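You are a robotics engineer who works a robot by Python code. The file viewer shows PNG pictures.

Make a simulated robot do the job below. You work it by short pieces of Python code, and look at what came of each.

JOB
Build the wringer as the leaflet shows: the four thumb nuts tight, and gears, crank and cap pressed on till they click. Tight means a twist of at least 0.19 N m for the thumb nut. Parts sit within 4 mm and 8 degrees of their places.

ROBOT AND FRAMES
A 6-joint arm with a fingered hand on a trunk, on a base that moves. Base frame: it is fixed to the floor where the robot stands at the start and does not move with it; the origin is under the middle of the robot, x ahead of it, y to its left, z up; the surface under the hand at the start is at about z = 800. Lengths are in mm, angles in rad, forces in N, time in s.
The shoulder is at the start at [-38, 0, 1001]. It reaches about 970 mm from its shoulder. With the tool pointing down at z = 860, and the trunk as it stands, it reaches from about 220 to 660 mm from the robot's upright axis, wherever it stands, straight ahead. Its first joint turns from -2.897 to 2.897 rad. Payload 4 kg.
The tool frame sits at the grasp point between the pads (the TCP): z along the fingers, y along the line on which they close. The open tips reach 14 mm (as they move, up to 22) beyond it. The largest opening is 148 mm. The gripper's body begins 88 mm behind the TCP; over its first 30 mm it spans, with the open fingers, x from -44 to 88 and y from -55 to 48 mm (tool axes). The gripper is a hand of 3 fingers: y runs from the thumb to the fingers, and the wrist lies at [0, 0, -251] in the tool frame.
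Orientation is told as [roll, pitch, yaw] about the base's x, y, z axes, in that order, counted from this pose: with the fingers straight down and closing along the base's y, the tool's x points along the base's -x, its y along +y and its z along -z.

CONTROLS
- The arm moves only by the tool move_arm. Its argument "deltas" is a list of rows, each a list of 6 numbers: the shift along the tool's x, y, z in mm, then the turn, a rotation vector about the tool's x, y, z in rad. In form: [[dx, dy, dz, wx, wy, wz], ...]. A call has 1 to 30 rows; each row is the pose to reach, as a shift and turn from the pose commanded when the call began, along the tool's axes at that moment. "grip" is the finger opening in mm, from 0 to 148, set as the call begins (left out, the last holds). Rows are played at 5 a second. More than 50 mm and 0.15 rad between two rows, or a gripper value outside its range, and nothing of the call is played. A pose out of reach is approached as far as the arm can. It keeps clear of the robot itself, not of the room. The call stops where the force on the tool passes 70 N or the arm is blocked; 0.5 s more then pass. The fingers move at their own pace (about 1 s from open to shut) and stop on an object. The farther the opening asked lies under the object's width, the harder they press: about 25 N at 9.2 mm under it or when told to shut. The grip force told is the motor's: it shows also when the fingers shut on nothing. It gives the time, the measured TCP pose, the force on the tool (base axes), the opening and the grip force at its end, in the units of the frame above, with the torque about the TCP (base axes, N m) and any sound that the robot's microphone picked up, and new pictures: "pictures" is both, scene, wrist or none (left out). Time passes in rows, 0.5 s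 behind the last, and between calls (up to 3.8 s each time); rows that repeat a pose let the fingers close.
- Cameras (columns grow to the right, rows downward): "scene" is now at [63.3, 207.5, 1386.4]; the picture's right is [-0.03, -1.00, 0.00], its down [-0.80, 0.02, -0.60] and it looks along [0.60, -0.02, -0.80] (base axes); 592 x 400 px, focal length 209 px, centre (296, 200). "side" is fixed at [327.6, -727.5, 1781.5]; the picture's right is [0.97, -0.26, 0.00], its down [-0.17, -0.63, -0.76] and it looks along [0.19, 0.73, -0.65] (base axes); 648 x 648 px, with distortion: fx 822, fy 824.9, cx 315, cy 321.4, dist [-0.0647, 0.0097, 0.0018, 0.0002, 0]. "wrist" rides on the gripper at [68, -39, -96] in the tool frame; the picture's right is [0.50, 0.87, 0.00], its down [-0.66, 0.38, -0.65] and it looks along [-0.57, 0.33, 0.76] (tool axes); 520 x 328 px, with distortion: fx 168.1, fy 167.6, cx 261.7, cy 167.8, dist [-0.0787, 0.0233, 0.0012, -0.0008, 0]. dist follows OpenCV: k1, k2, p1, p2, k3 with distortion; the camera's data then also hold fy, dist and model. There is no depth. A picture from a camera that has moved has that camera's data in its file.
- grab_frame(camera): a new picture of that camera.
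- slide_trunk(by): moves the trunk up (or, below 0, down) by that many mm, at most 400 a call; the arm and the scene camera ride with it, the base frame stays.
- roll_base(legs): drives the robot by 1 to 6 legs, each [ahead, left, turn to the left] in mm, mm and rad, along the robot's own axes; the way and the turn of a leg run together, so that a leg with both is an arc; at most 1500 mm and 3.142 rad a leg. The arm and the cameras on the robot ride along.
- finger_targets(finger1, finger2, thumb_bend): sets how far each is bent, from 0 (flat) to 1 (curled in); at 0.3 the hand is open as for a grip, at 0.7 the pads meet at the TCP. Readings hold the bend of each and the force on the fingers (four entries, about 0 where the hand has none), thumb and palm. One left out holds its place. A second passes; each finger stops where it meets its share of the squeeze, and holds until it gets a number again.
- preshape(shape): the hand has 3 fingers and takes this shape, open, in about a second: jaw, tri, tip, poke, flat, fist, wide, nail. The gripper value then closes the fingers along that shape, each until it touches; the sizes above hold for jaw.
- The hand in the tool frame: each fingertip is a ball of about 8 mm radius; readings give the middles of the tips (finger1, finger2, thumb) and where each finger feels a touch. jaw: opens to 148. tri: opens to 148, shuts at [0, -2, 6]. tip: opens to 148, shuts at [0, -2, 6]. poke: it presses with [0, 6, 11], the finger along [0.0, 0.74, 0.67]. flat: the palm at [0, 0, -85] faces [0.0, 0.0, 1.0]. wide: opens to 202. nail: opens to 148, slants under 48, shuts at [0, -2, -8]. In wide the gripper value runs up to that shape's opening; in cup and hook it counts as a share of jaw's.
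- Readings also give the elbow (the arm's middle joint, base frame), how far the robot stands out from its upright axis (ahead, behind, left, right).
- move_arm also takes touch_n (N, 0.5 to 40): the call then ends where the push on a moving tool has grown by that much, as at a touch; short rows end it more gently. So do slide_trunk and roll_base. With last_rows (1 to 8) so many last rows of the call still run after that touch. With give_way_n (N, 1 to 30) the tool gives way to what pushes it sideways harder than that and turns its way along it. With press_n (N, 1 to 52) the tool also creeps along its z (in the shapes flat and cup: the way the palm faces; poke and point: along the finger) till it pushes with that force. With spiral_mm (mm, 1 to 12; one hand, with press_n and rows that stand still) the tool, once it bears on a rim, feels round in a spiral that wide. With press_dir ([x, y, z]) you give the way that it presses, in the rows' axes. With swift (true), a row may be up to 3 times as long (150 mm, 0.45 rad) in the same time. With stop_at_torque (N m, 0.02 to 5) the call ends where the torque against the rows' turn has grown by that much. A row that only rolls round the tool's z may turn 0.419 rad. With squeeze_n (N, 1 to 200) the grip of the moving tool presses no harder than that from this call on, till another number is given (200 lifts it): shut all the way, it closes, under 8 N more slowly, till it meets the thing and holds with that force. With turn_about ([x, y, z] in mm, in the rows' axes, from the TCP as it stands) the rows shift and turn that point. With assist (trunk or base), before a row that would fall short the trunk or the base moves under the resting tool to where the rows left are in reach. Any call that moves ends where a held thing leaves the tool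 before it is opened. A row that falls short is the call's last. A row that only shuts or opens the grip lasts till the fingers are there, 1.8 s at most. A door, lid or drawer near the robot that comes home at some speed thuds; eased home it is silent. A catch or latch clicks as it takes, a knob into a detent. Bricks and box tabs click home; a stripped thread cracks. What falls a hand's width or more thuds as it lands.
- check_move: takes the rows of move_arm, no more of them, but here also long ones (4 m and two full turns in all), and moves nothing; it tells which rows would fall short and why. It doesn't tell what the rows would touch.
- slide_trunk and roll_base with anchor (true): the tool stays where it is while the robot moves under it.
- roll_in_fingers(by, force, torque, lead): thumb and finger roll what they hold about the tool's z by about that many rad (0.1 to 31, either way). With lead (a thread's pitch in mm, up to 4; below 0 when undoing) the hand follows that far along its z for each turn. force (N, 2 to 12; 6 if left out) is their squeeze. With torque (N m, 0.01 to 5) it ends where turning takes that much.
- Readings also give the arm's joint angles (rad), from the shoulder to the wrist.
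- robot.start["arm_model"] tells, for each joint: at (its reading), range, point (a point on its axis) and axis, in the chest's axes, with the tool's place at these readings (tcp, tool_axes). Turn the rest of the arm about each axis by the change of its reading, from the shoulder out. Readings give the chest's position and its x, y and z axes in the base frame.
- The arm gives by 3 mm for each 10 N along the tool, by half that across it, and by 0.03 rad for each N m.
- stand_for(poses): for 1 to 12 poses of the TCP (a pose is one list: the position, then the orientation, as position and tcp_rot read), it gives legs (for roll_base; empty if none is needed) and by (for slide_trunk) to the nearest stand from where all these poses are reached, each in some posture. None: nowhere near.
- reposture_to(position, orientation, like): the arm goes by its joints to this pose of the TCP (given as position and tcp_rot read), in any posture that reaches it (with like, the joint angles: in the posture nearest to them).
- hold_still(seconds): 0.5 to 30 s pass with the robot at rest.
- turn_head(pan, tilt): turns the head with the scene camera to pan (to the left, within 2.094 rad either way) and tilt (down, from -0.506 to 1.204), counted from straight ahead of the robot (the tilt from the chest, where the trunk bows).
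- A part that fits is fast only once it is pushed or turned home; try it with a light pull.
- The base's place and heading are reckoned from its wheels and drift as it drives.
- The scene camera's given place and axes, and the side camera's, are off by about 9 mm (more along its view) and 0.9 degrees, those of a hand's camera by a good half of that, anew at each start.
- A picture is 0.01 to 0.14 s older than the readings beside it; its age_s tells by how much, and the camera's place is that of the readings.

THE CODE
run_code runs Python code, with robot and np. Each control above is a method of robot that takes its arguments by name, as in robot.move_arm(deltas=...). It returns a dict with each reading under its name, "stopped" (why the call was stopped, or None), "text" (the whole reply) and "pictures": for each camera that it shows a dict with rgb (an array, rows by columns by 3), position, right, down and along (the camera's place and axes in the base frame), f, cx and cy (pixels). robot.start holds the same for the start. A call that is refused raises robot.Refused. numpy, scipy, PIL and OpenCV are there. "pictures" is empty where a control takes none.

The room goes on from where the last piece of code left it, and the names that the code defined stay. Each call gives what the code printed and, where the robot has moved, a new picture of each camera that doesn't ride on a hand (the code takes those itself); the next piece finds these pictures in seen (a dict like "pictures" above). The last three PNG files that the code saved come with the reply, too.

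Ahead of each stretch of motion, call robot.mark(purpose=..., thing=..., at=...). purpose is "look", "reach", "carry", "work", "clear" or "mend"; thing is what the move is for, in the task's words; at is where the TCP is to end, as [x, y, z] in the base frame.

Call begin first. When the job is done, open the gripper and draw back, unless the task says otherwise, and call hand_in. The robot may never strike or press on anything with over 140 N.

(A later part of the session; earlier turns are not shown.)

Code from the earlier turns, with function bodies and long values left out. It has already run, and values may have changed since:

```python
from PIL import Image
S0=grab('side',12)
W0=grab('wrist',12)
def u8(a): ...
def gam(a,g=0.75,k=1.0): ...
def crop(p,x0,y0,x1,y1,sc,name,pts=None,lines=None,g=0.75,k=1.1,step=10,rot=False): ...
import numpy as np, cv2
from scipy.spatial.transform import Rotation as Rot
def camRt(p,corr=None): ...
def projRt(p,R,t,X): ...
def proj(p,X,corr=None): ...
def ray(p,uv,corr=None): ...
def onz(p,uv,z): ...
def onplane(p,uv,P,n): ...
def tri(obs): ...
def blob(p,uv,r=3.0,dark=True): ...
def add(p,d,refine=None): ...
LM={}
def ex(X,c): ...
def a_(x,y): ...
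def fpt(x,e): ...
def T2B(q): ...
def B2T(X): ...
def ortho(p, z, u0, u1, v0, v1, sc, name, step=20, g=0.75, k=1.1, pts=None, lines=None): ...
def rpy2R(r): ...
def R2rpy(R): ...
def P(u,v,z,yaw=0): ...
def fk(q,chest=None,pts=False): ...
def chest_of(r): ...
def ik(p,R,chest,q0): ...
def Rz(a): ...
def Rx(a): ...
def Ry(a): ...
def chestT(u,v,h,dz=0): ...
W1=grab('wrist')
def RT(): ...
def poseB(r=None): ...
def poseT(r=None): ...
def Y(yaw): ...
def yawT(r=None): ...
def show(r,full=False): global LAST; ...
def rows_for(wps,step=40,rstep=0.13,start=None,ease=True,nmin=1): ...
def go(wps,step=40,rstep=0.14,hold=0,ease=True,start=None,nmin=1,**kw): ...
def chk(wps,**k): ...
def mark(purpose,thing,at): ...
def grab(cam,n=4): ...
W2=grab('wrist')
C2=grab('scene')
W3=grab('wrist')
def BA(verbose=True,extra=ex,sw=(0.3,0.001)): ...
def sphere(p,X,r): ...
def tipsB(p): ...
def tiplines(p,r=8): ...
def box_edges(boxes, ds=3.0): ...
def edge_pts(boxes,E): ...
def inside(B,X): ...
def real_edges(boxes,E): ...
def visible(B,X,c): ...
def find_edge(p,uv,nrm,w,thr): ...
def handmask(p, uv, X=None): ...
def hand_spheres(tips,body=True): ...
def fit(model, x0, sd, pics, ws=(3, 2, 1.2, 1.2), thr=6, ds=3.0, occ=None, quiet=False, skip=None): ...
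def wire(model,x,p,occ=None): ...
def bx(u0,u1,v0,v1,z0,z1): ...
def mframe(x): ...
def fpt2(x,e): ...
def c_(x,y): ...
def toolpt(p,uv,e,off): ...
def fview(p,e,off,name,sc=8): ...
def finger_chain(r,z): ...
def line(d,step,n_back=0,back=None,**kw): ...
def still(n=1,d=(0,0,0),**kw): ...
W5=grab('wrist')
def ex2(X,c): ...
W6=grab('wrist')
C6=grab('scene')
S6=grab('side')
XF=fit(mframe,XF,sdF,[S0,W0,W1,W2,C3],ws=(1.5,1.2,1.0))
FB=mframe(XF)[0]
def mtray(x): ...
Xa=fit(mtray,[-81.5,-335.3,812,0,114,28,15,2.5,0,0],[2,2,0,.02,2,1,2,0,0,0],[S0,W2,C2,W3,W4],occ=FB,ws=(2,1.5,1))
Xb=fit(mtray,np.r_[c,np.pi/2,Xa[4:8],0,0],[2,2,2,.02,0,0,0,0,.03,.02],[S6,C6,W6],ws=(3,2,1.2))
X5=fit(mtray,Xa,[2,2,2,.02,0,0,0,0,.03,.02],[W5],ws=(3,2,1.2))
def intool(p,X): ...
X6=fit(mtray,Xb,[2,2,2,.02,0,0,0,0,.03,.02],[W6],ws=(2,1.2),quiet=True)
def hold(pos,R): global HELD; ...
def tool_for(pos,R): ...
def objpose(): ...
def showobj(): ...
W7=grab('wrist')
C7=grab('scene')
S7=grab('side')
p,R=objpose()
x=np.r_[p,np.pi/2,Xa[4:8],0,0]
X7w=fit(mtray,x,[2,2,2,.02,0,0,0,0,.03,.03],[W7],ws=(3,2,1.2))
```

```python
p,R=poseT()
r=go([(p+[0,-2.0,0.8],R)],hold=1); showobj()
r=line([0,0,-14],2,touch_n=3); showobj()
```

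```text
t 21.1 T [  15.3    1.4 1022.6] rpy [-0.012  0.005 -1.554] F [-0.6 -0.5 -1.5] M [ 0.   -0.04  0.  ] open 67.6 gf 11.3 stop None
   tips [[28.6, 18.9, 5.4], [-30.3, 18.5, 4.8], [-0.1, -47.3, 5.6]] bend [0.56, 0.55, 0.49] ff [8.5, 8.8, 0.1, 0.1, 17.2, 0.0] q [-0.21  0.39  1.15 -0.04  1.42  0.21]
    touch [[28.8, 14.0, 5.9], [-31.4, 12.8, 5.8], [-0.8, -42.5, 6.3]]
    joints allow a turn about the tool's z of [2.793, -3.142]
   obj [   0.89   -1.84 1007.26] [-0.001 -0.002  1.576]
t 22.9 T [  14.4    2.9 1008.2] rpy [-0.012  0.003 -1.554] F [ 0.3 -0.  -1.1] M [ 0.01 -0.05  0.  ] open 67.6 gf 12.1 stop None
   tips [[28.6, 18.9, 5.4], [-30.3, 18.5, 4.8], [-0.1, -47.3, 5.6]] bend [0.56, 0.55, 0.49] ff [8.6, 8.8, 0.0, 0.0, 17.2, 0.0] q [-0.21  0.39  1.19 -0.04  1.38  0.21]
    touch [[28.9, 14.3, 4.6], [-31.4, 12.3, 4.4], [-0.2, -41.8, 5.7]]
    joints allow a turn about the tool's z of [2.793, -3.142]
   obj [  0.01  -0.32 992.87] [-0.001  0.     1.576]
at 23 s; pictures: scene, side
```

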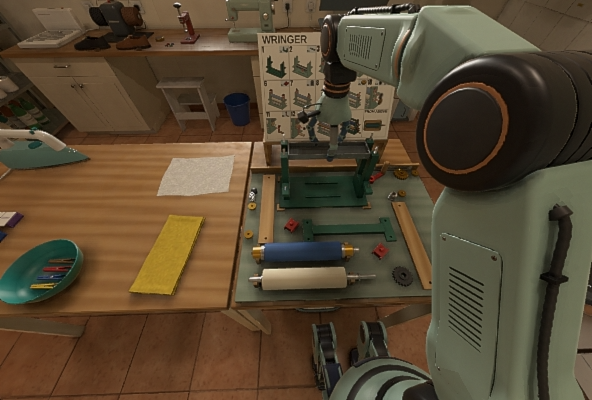

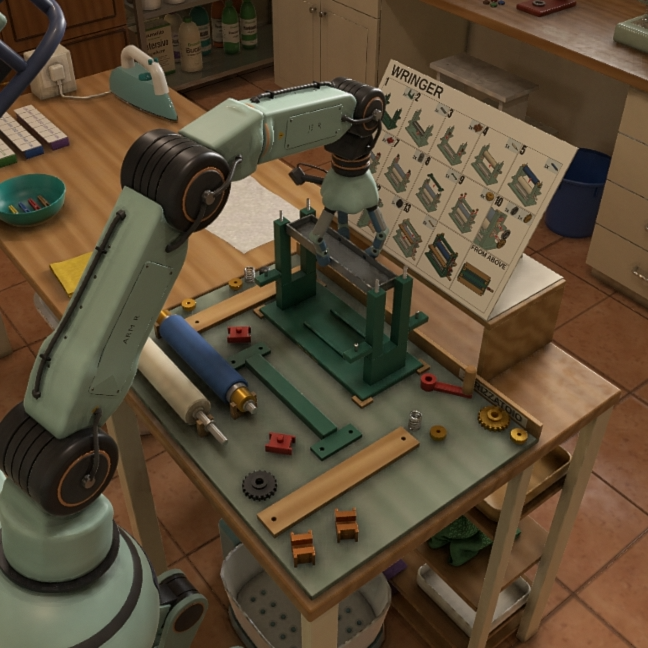

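```python
p,R=poseT()
r=go([(p+[0.5,0,-160],Rz(0.004)@R)],step=20); showobj()
W8=grab('wrist'); C8=grab('scene'); S8=grab('side')
p,R=objpose(); x=np.r_[p,np.pi/2,Xa[4:8],0,0]
X8=fit(mtray,x,[2,2,2,.02,0,0,0,0,.03,.03],[S8,C8],ws=(2,1.2),occ=FB)
X8w=fit(mtray,x,[2,2,2,.02,0,0,0,0,.03,.03],[W8],ws=(3,2,1.2)); print(intool(W8,X8w[:3]))
crop(S8,265,260,420,400,9,'a.png',lines=wire(mtray,X8,S8,FB))
crop(W8,0,0,520,328,3,'b.png',lines=wire(mframe,XF,W8)+wire(mtray,X8w,W8),step=20)
```

```text
t 25.2 T [ 13.    1.3 847.7] rpy [-0.012  0.003 -1.554] F [-1.  -0.7 -1. ] M [-0.03 -0.02 -0.01] open 67.6 gf 11.6 stop None
   tips [[28.6, 18.9, 5.4], [-30.3, 18.5, 4.8], [-0.1, -47.3, 5.6]] bend [0.56, 0.55, 0.49] ff [8.5, 8.8, 0.0, 0.0, 17.1, 0.0] q [-0.2   0.53  1.44 -0.04  1.    0.22]
    touch [[30.2, 14.3, 5.5], [-31.3, 12.8, 5.1], [-0.3, -41.9, 6.4]]
    joints allow a turn about the tool's z of [2.793, -3.142]
   obj [ -1.4   -1.91 832.37] [-0.001  0.     1.576]
fit [ -1.855   0.547 833.663   1.568 113.697  27.876  15.685   2.5     0.016   0.001] 
  sd [0.45  0.309 0.561 0.005 0.    0.    0.    0.    0.005 0.006] n [304, 487] rms 0.32
fit [ -2.013  -0.907 831.748   1.574 113.697  27.876  15.685   2.5     0.006  -0.007] 
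  sd [0.063 0.082 0.118 0.001 0.    0.    0.    0.    0.004 0.001] n [354] rms 0.35
[ -2.01467475 -14.85741705  16.1251837 ]
at 25 s; pictures: scene, side, a.png, b.png
```

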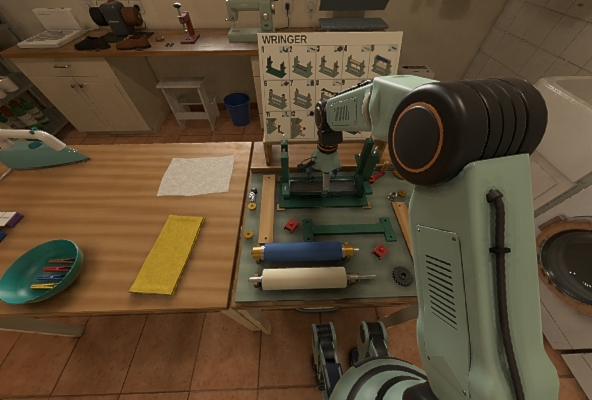

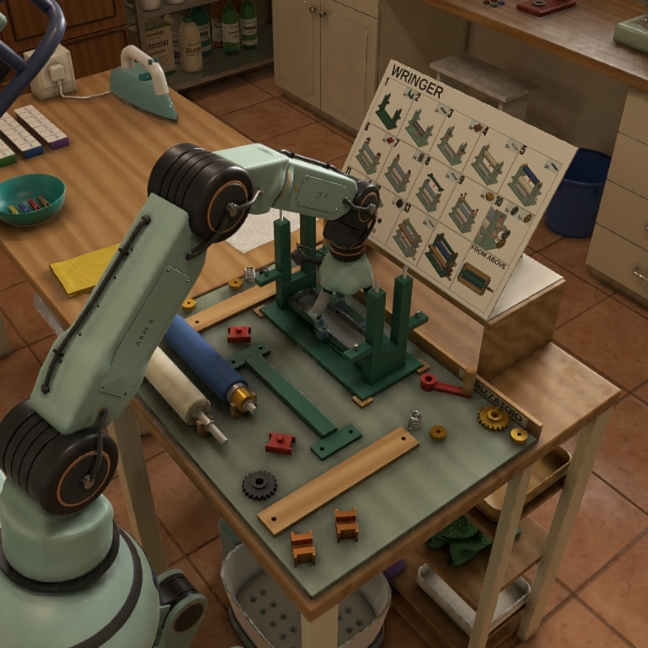

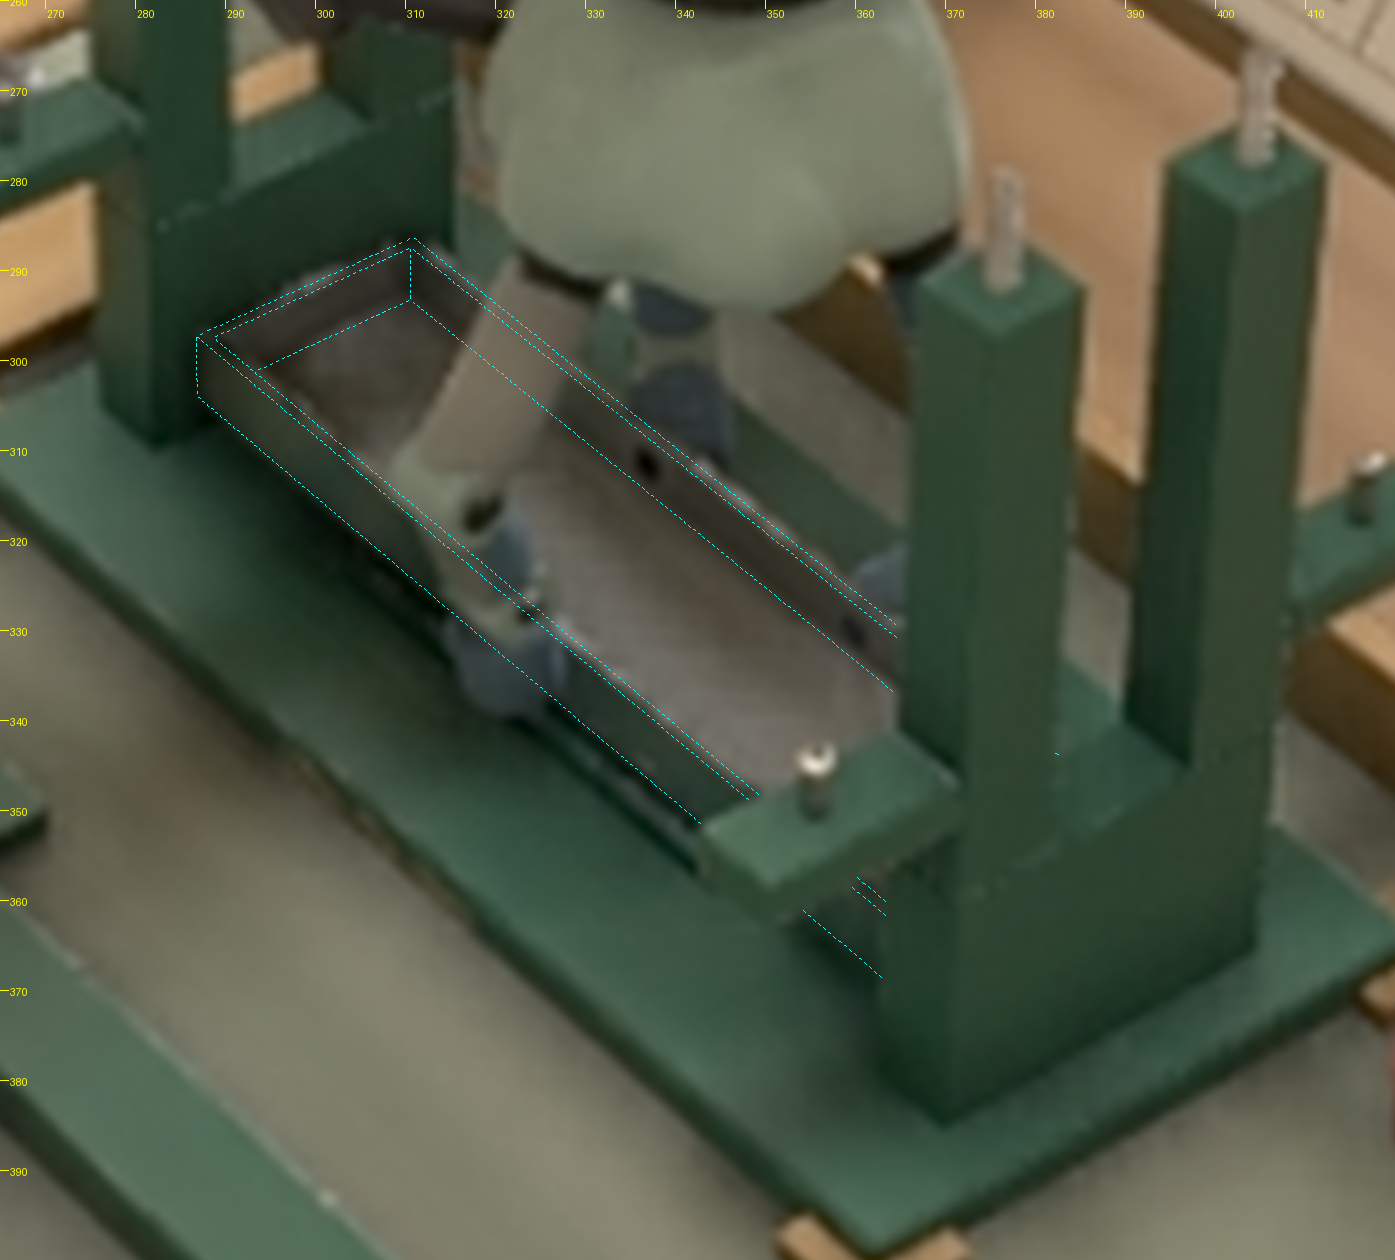

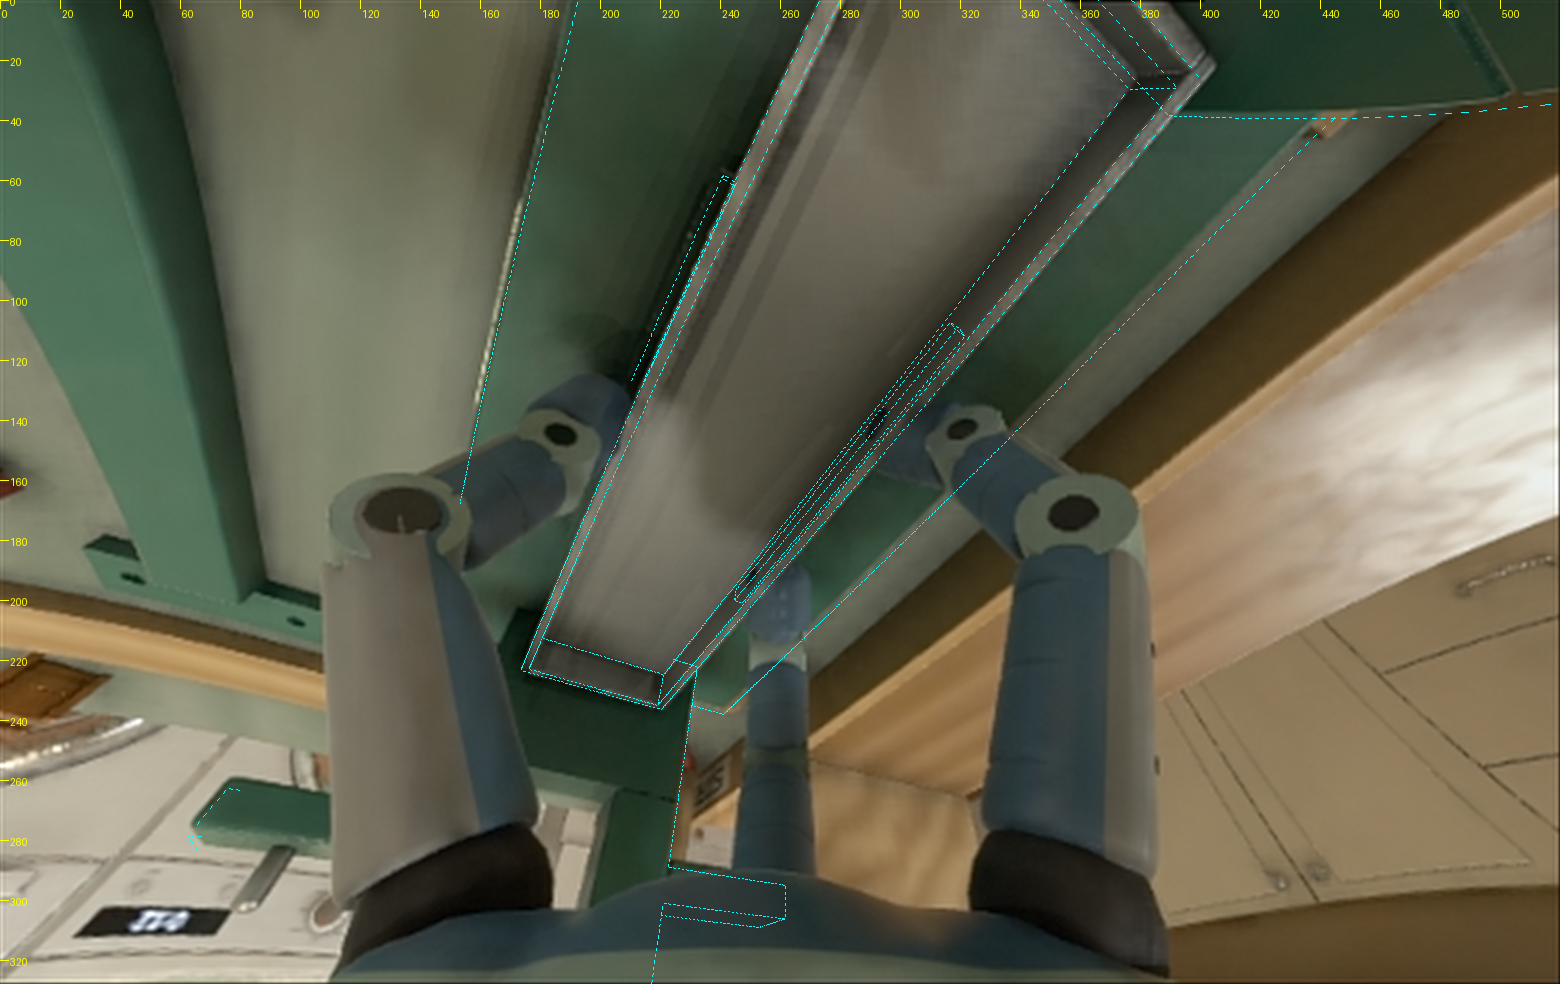

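```python
p,R=poseT()
r=go([(p+[1.7,0,-3],R),(p+[1.7,0,-13],R)],step=1.3,ease=False,touch_n=3); showobj()
W9=grab('wrist'); C9=grab('scene'); S9=grab('side')
p,R=objpose(); x=np.r_[p,np.pi/2,Xa[4:8],0,0]
X9=fit(mtray,x,[2,2,2,.02,0,0,0,0,.03,.03],[S9,C9],ws=(2,1.2),occ=FB)
X9w=fit(mtray,x,[2,2,2,.02,0,0,0,0,.03,.03],[W9],ws=(3,2,1.2)); print(intool(W9,X9w[:3]))
crop(S9,265,260,420,400,9,'a.png')
```

```text
t 26.8 T [ 15.    1.6 845.9] rpy [-0.012  0.003 -1.554] F [-1.3 -0.2 -1.1] M [-0.04 -0.06 -0.05] open 67.7 gf 12.3 stop stopped in row 5: the force on the tool changed by as much as was asked; the commanded pose now lies on the row's line, as far along as the tool got
   tips [[29.9, 18.1, 4.7], [-30.7, 16.7, 4.8], [0.2, -47.6, 6.1]] bend [0.56, 0.55, 0.49] ff [8.2, 9.4, 0.1, 0.0, 17.8, 0.0] q [-0.2   0.53  1.43 -0.04  1.    0.22]
    touch [[30.4, 13.9, 5.4], [-29.5, 12.9, 5.7], [0.2, -42.7, 5.9]]
    joints allow a turn about the tool's z of [2.793, -3.142]
    stopped in row 5 the force on the tool changed by as much as was asked; the commanded pose now lies on the row's line, as far along as the tool got
   obj [  0.65  -1.67 830.57] [-0.001  0.     1.576]
fit [ -0.031   0.752 830.012   1.563 113.697  27.876  15.685   2.5     0.009   0.004] 
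  sd [0.434 0.317 0.539 0.005 0.    0.    0.    0.    0.004 0.006] n [289, 469] rms 0.29
fit [  0.504  -1.637 830.412   1.575 113.697  27.876  15.685   2.5     0.014  -0.003] 
  sd [0.064 0.089 0.12  0.001 0.    0.    0.    0.    0.004 0.001] n [346] rms 0.35
[ -2.9935203  -14.40740569  15.65350081]
at 27 s; pictures: scene, side, a.png
```

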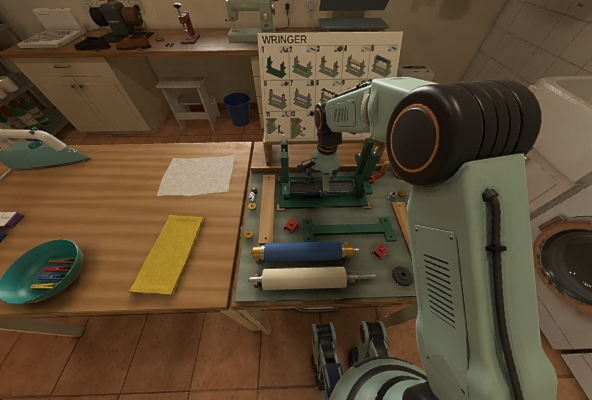

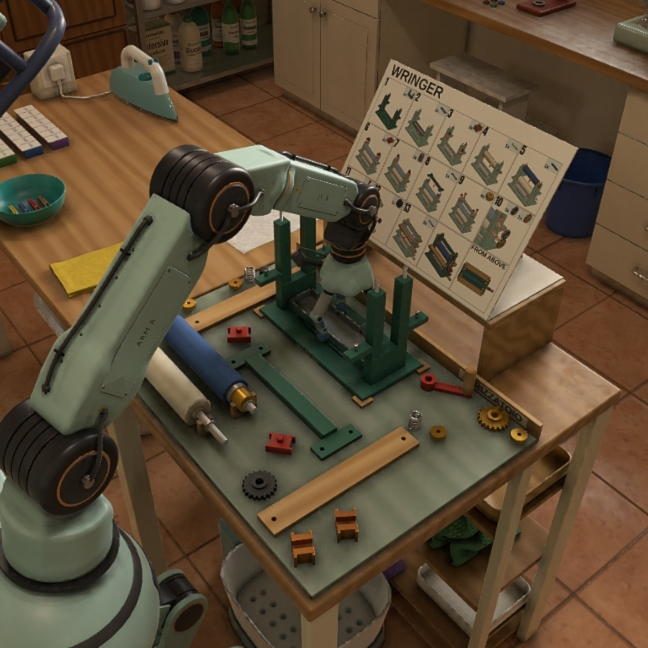

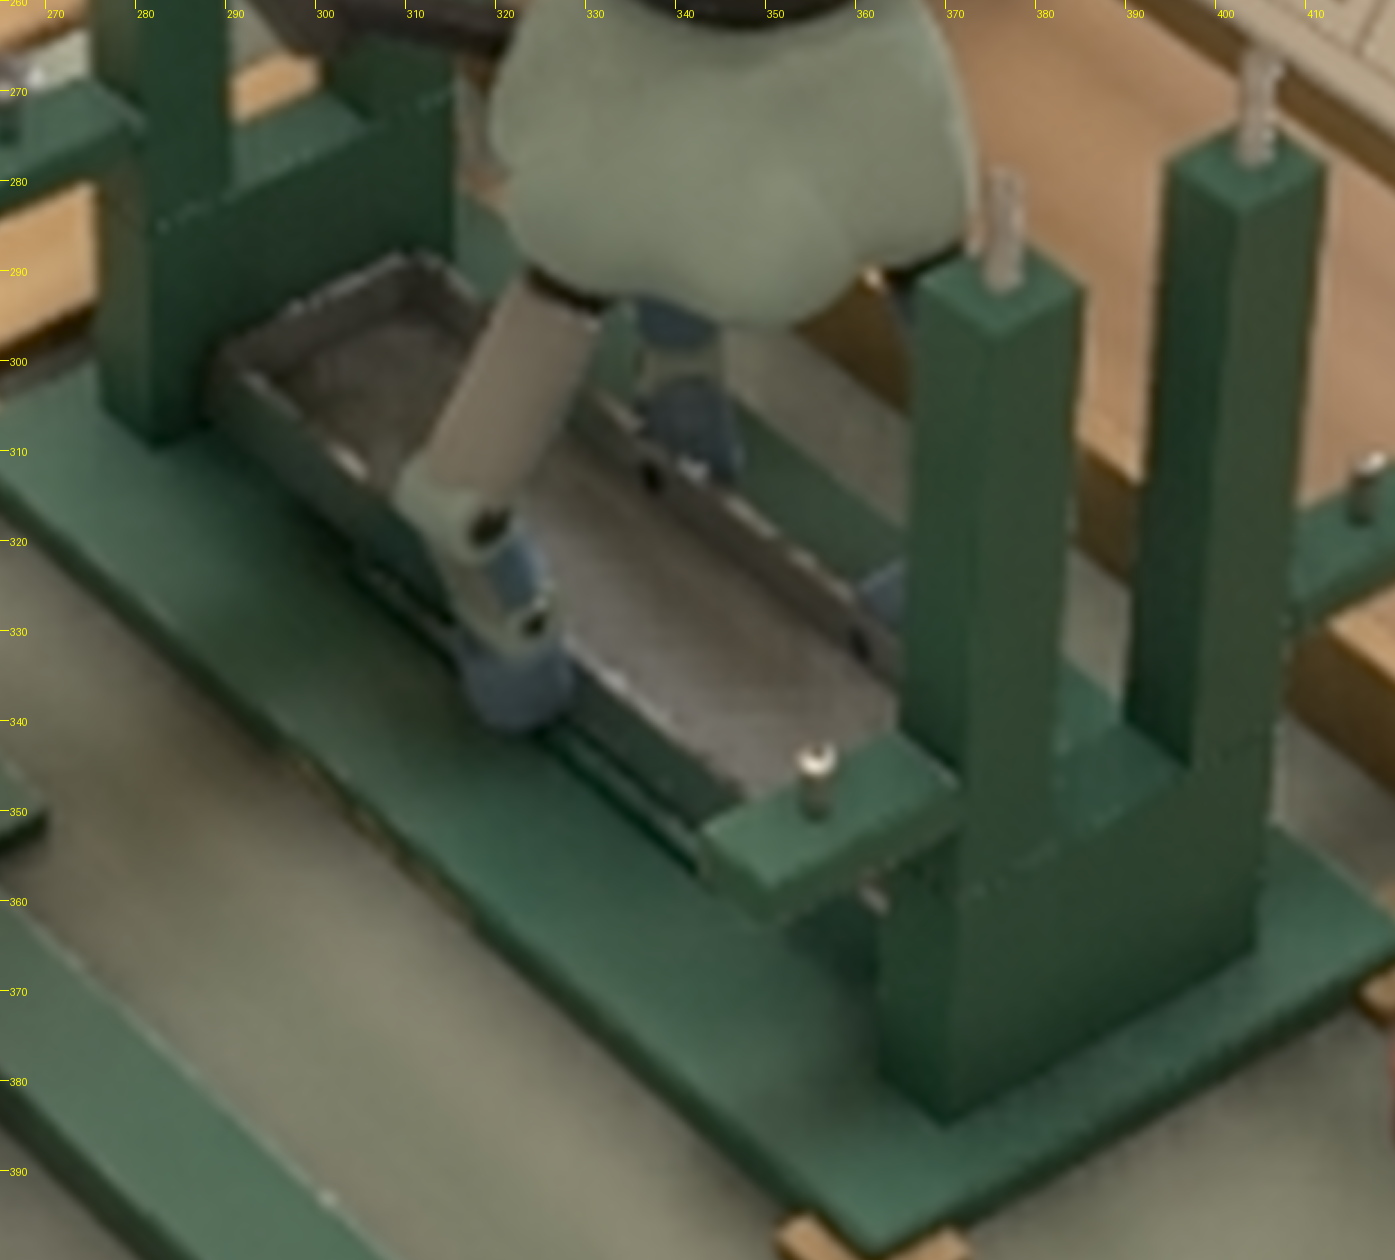

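```python
ims=[ortho(W2,827,-50,50,20,80,8,None,step=5),ortho(S0,827,-50,50,20,80,8,None,step=5),ortho(W1,827,-50,50,20,80,8,None,step=5)]
def cat(ims,name,vert=False):
    if vert:
        o=Image.new('RGB',(max(i.width for i in ims),sum(i.height for i in ims))); y=0
        for i in ims: o.paste(i,(0,y)); y+=i.height
    else:
        o=Image.new('RGB',(sum(i.width for i in ims),max(i.height for i in ims))); x=0
        for i in ims: o.paste(i,(x,0)); x+=i.width
    o.save(name)
cat(ims,'a.png')
cat([ortho(p,827,-50,50,-20,80,8,None,step=5,g=0.55) for p in (W8,W9)],'b.png')
```

```text
at 27 s; pictures: a.png, b.png
```

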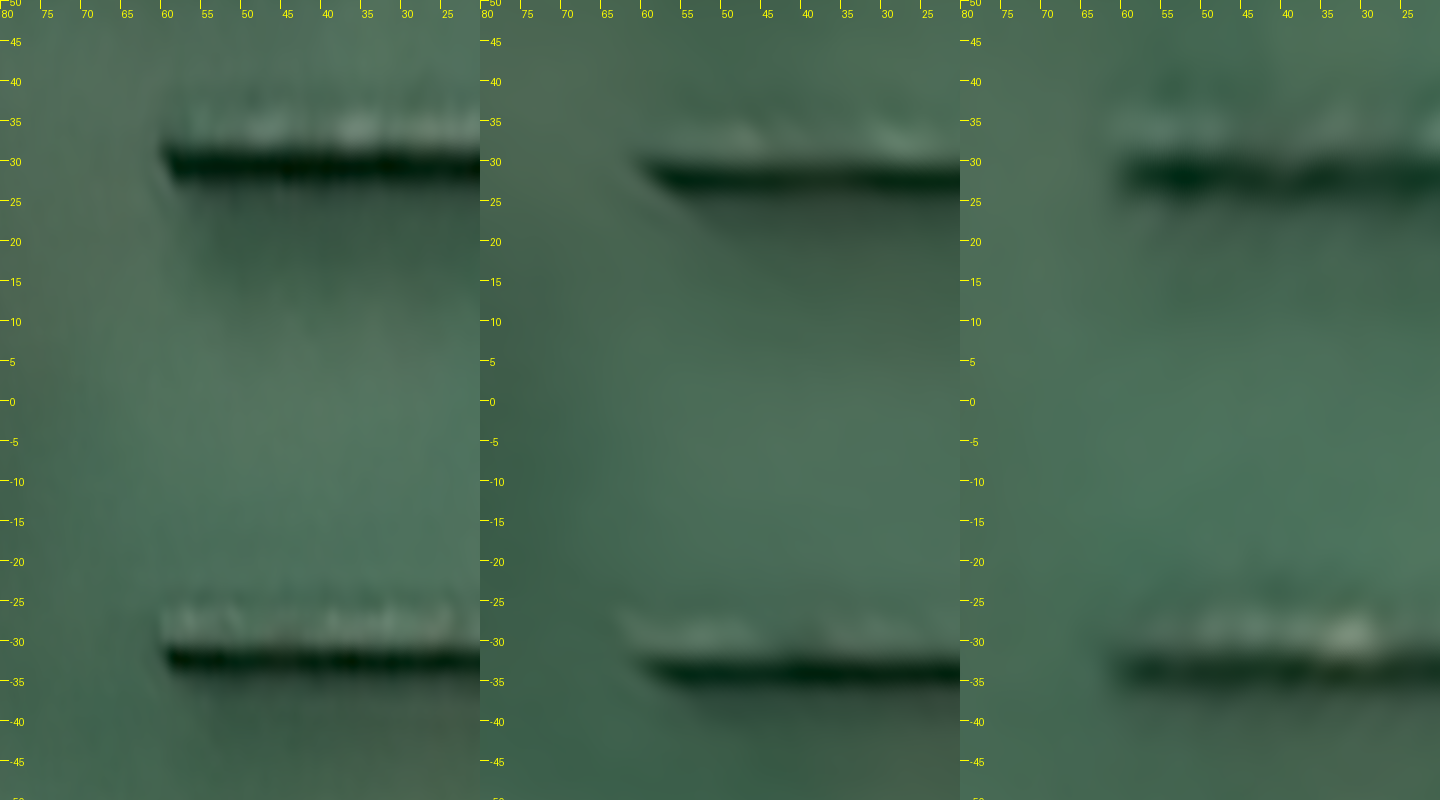

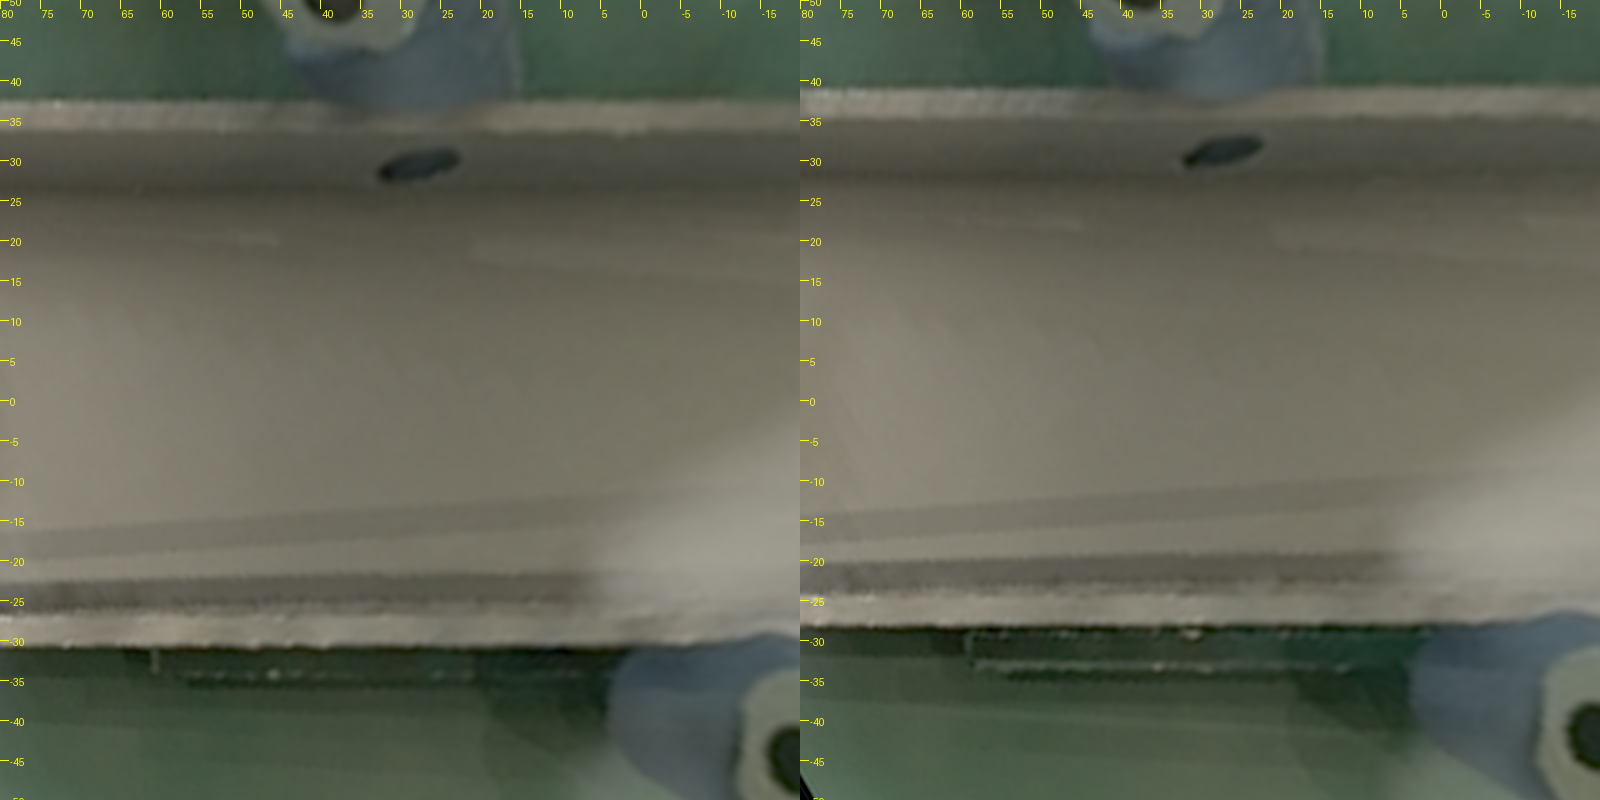

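```python
r=still(1,d=(0,0,-2.2))
mark('clear','tray',[15,0,900])
r=still(2,grip=88)
W9=grab('wrist'); C9=grab('scene'); S9=grab('side')
x=np.r_[0,0,822.5,np.pi/2,Xa[4:8],0,0]
X9=fit(mtray,x,[2,2,2,.02,0,0,0,0,.05,.03],[S9,C9],ws=(2,1.2),occ=FB)
X9w=fit(mtray,x,[2,2,2,.02,0,0,0,0,.05,.03],[W9],ws=(4,3,2,1.2))
crop(S9,265,260,420,400,9,'a.png',lines=wire(mtray,X9,S9,FB))
crop(W9,0,0,520,328,3,'b.png',lines=wire(mtray,X9w,W9),step=20,g=0.6)
```

```text
t 27.1 T [ 15.    1.6 845.6] rpy [-0.009  0.003 -1.557] F [-0.2 -0.1  3.4] M [-0.05 -0.12 -0.03] open 67.5 gf 11.8 stop None
   tips [[29.9, 18.1, 4.7], [-30.7, 16.7, 4.8], [0.2, -47.6, 6.1]] bend [0.56, 0.55, 0.49] ff [10.0, 11.2, 0.0, 0.0, 17.4, 0.0] q [-0.2   0.53  1.43 -0.04  0.99  0.22]
    touch [[29.7, 14.6, 7.4], [-30.7, 13.2, 7.8], [0.4, -43.7, 6.4]]
    joints allow a turn about the tool's z of [2.793, -3.142]
t 28.8 T [ 15.    1.6 845.6] rpy [-0.013  0.003 -1.555] F [-0.  -0.6  0.1] M [-0.01 -0.01  0.01] open 88.1 gf 0.0 stop None
   tips [[44.9, 25.5, 5.9], [-45.5, 26.6, 5.2], [0.5, -51.8, 5.9]] bend [0.46, 0.46, 0.46] ff [0.0, 0.0, 0.0, 0.0, 0.1, 0.0] q [-0.2   0.53  1.43 -0.04  1.    0.22]
    mean force [-0.19, -0.24, 0.03]
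    joints allow a turn about the tool's z of [2.793, -3.142]
fit [ -1.392   1.297 824.769   1.555 113.697  27.876  15.685   2.5    -0.007   0.014] 
  sd [0.486 0.346 0.614 0.006 0.    0.    0.    0.    0.004 0.007] n [285, 447] rms 0.35
fit [ -0.751   0.12  825.479   1.575 113.697  27.876  15.685   2.5     0.003   0.002] 
  sd [0.039 0.067 0.084 0.    0.    0.    0.    0.    0.003 0.001] n [453] rms 0.34
at 29 s; pictures: scene, side, a.png, b.png
```

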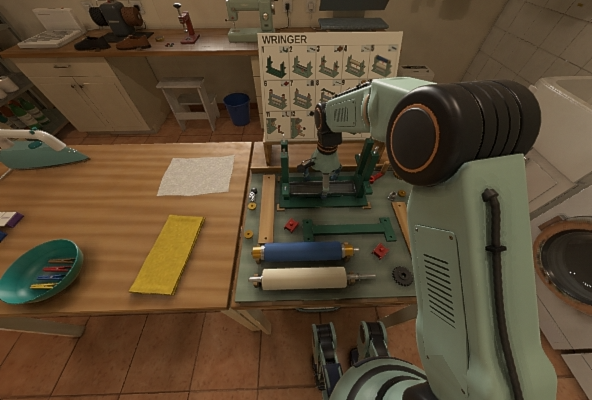

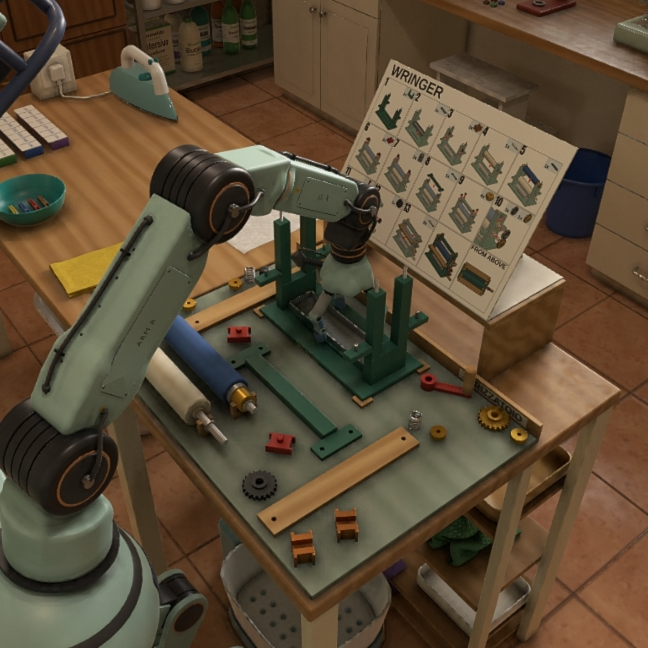

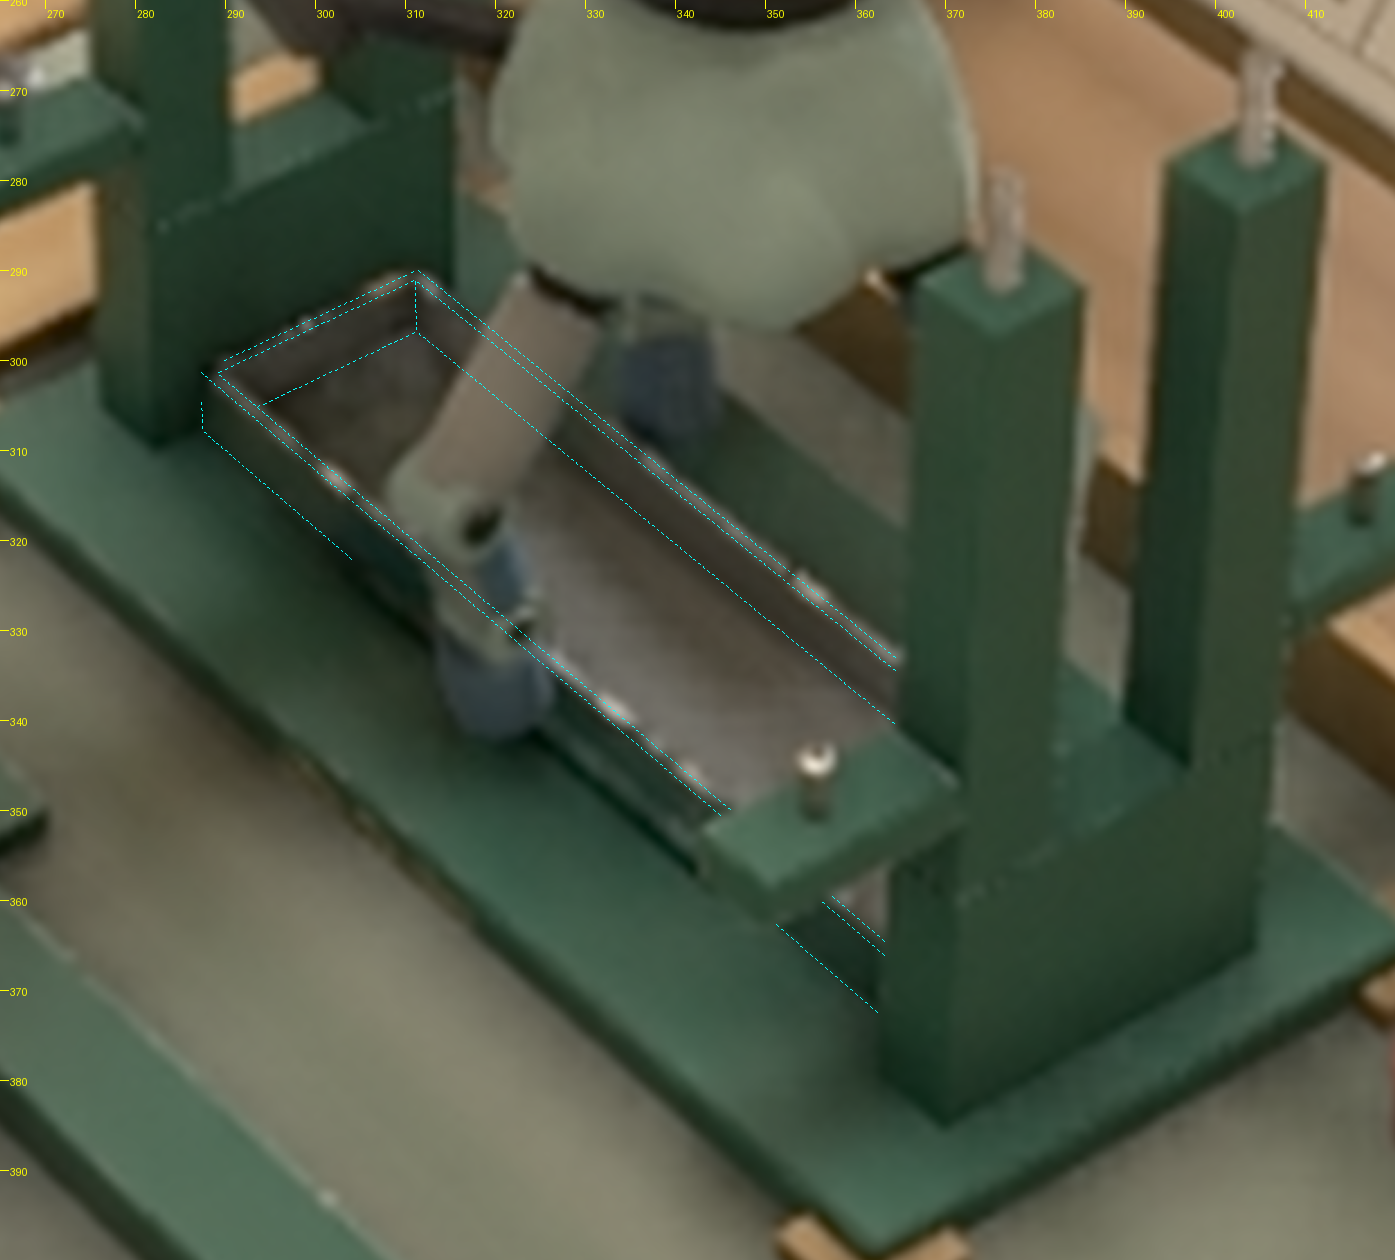

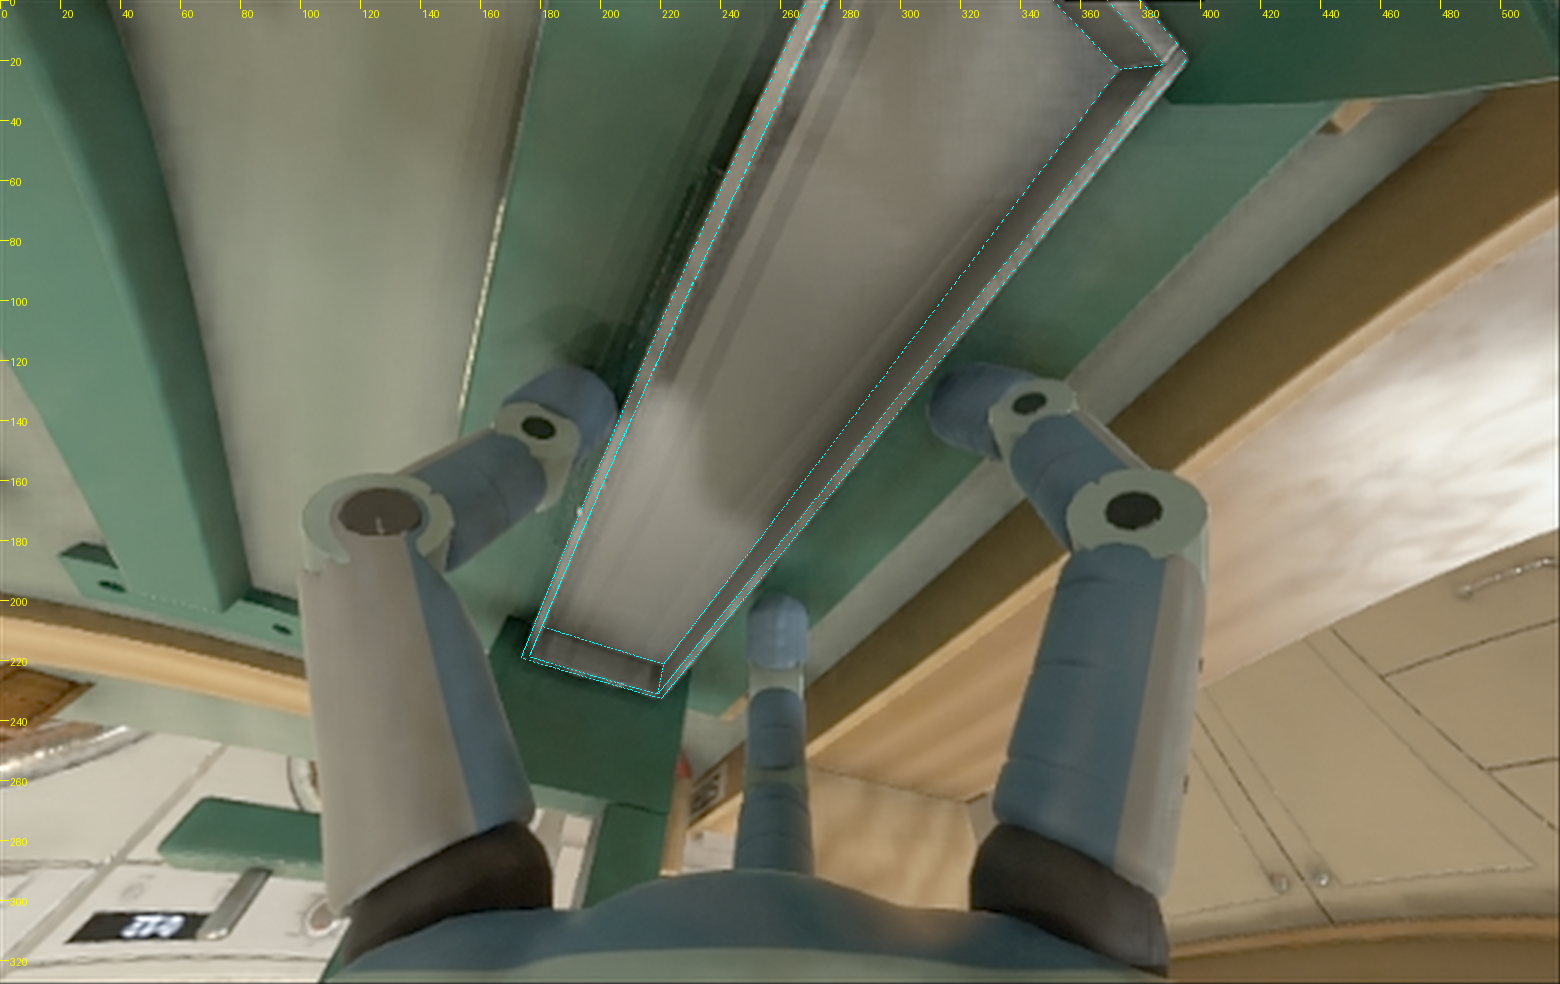

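```python
def mbrg(x):
    u,v,z,th,a,b,hl,ht,h,fl,ft,nw,nd=x
    B=[bx(-hl,hl,-ht,ht,0,h-nd)]
    for s in(-1,1):
        B.append(bx(s*nw,s*hl,-ht,ht,h-nd,h))
        for q in(-1,1): B.append(bx(s*hl,s*fl,q*ft,q*ht,0,h))
    return B,Rz(th)@Rx(a)@Ry(b),np.array([u,v,z])
def b_(x,y): return np.array([280+x/14,490+y/14])
for cs in ([(145,590),(440,555),(488,900),(192,942)],[(765,258),(1055,240),(1100,582),(805,597)]):
    c=np.array([B2T(onz(S0,b_(*q),834)) for q in cs]); print(c.round(1),c.mean(0),np.linalg.norm(c[0]-c[1]),np.linalg.norm(c[1]-c[2]),np.arctan2(*(c[1]-c[2]+c[0]-c[3])[1::-1]))
print(B2T(onplane(S0,b_(210,1078),T2B(B2T(onz(S0,b_(210,942),834))),RT()@[.5,.87,0])))
def mred(x):
    u,v,z,th,a,b,hl,ht,h,fl,ft=x
    B=[bx(-hl,hl,-ht,ht,0,h)]
    for s in(-1,1):
        for q in(-1,1): B.append(bx(s*hl,s*fl,q*ft,q*ht,0,h))
    return B,Rz(th)@Rx(a)@Ry(b),np.array([u,v,z])
for cs in ([(197,362),(325,378),(305,447),(175,428)],):
    c=np.array([B2T(onz(S0,c_(*q),826)) for q in cs]); print(c.round(1),c.mean(0),np.linalg.norm(c[0]-c[1]),np.linalg.norm(c[1]-c[2]),np.arctan2(*(c[1]-c[0]+c[2]-c[3])[1::-1]))
c=np.array([B2T(onz(S0,np.array([90,250])+np.array(q)/6,826)) for q in [(824,458),(962,454),(962,521),(823,525)]]); print(c.round(1),c.mean(0),np.arctan2(*(c[1]-c[0]+c[2]-c[3])[1::-1]))
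```

```text
[[-322.4 -295.   834. ]
 [-296.7 -309.6  834. ]
 [-317.4 -344.3  834. ]
 [-342.9 -330.5  834. ]] [-319.85063372 -319.87374431  834.        ] 29.60849307750766 40.38641484157004 1.0401670089506863
[[-248.4 -301.2  834. ]
 [-223.6 -317.6  834. ]
 [-246.8 -352.4  834. ]
 [-271.1 -335.8  834. ]] [-247.48328696 -326.76577943  834.        ] 29.742561179499788 41.810479919302544 0.9885529499297214
[-341.95972626 -331.37544571  810.94137296]
[[-234.4 -119.4  826. ]
 [-206.5 -149.5  826. ]
 [-228.3 -168.4  826. ]
 [-255.6 -137.5  826. ]] [-231.20589399 -143.69530338  826.        ] 41.012756677951735 28.83766667095825 -0.8350903099230478
[[-146.8  137.1  826. ]
 [-112.8  113.   826. ]
 [-130.    87.6  826. ]
 [-163.7  111.6  826. ]] [-138.32025595  112.32280443  826.        ] -0.6173794547890725
at 29 s; pictures: none, as the robot has not moved
```

```python
sdB=[2,2,0,.05,0,0,1,1,2,1.5,1,1,2]
XB1=fit(mbrg,[-319.9,-319.9,812,1.04,0,0,16.5,15,23,21,10.8,6.5,12],sdB,[S0,C2,W0,W3,W6,W7],ws=(2,1.5,1.2,1),ds=1.5)
XB2=fit(mbrg,[-247.5,-326.8,812,0.99,0,0,16.5,15,23,21,10.8,6.5,12],sdB,[S0,C2,W0,W2,W3,W6,W7],ws=(2,1.5,1.2,1),ds=1.5)
sdR=[2,2,0,.05,0,0,1,1,2,1.5,1]
XR1=fit(mred,[-231.2,-143.7,812,-.835,0,0,16.5,15,14,21,10.8],sdR,[S0,C2,W2,W3,W6,W7],ws=(2,1.5,1.2,1),ds=1.5)
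XR2=fit(mred,[-138.3,112.3,812,-.617,0,0,16.5,15,14,21,10.8],sdR,[S0,C2,W0,W1],ws=(2,1.5,1.2,1),ds=1.5)
crop(S0,280,490,380,580,14,'a.png',step=5,lines=wire(mbrg,XB1,S0)+wire(mbrg,XB2,S0))
cat([crop(W2,195,75,245,120,15,None,step=5,lines=wire(mred,XR1,W2)),crop(W3,50,120,110,165,15,None,step=5,lines=wire(mred,XR1,W3))],'b.png')
crop(W3,165,170,225,230,16,'c.png',step=5,lines=wire(mbrg,XB1,W3)+wire(mbrg,XB2,W3))
```

```text
fit [-320.257 -319.585  812.       1.051    0.       0.      16.375   14.442   21.882   21.204   11.019    6.479   11.471] 
  sd [0.057 0.058 0.    0.003 0.    0.    0.103 0.065 0.08  0.123 0.11  0.095 0.279] n [307, 312, 307, 300, 280, 282] rms 0.26
fit [-247.96  -325.988  812.       0.985    0.       0.      16.246   14.571   21.77    21.026   10.918    6.316   12.135] 
  sd [0.059 0.059 0.    0.003 0.    0.    0.108 0.067 0.084 0.12  0.11  0.096 0.281] n [313, 310, 306, 301, 299, 288, 281] rms 0.24
fit [-231.977 -144.695  812.      -0.858    0.       0.      15.976   14.253   15.797   20.713   11.015] 
  sd [0.06  0.059 0.    0.003 0.    0.    0.089 0.059 0.087 0.089 0.112] n [209, 219, 216, 207, 210, 208] rms 0.3
fit [-139.255  111.079  812.      -0.601    0.       0.      16.269   13.807   15.091   20.747   13.071] 
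  sd [0.152 0.15  0.    0.007 0.    0.    0.153 0.146 0.263 0.162 0.31 ] n [192, 197, 194, 198] rms 0.2
at 29 s; pictures: a.png, b.png, c.png
```

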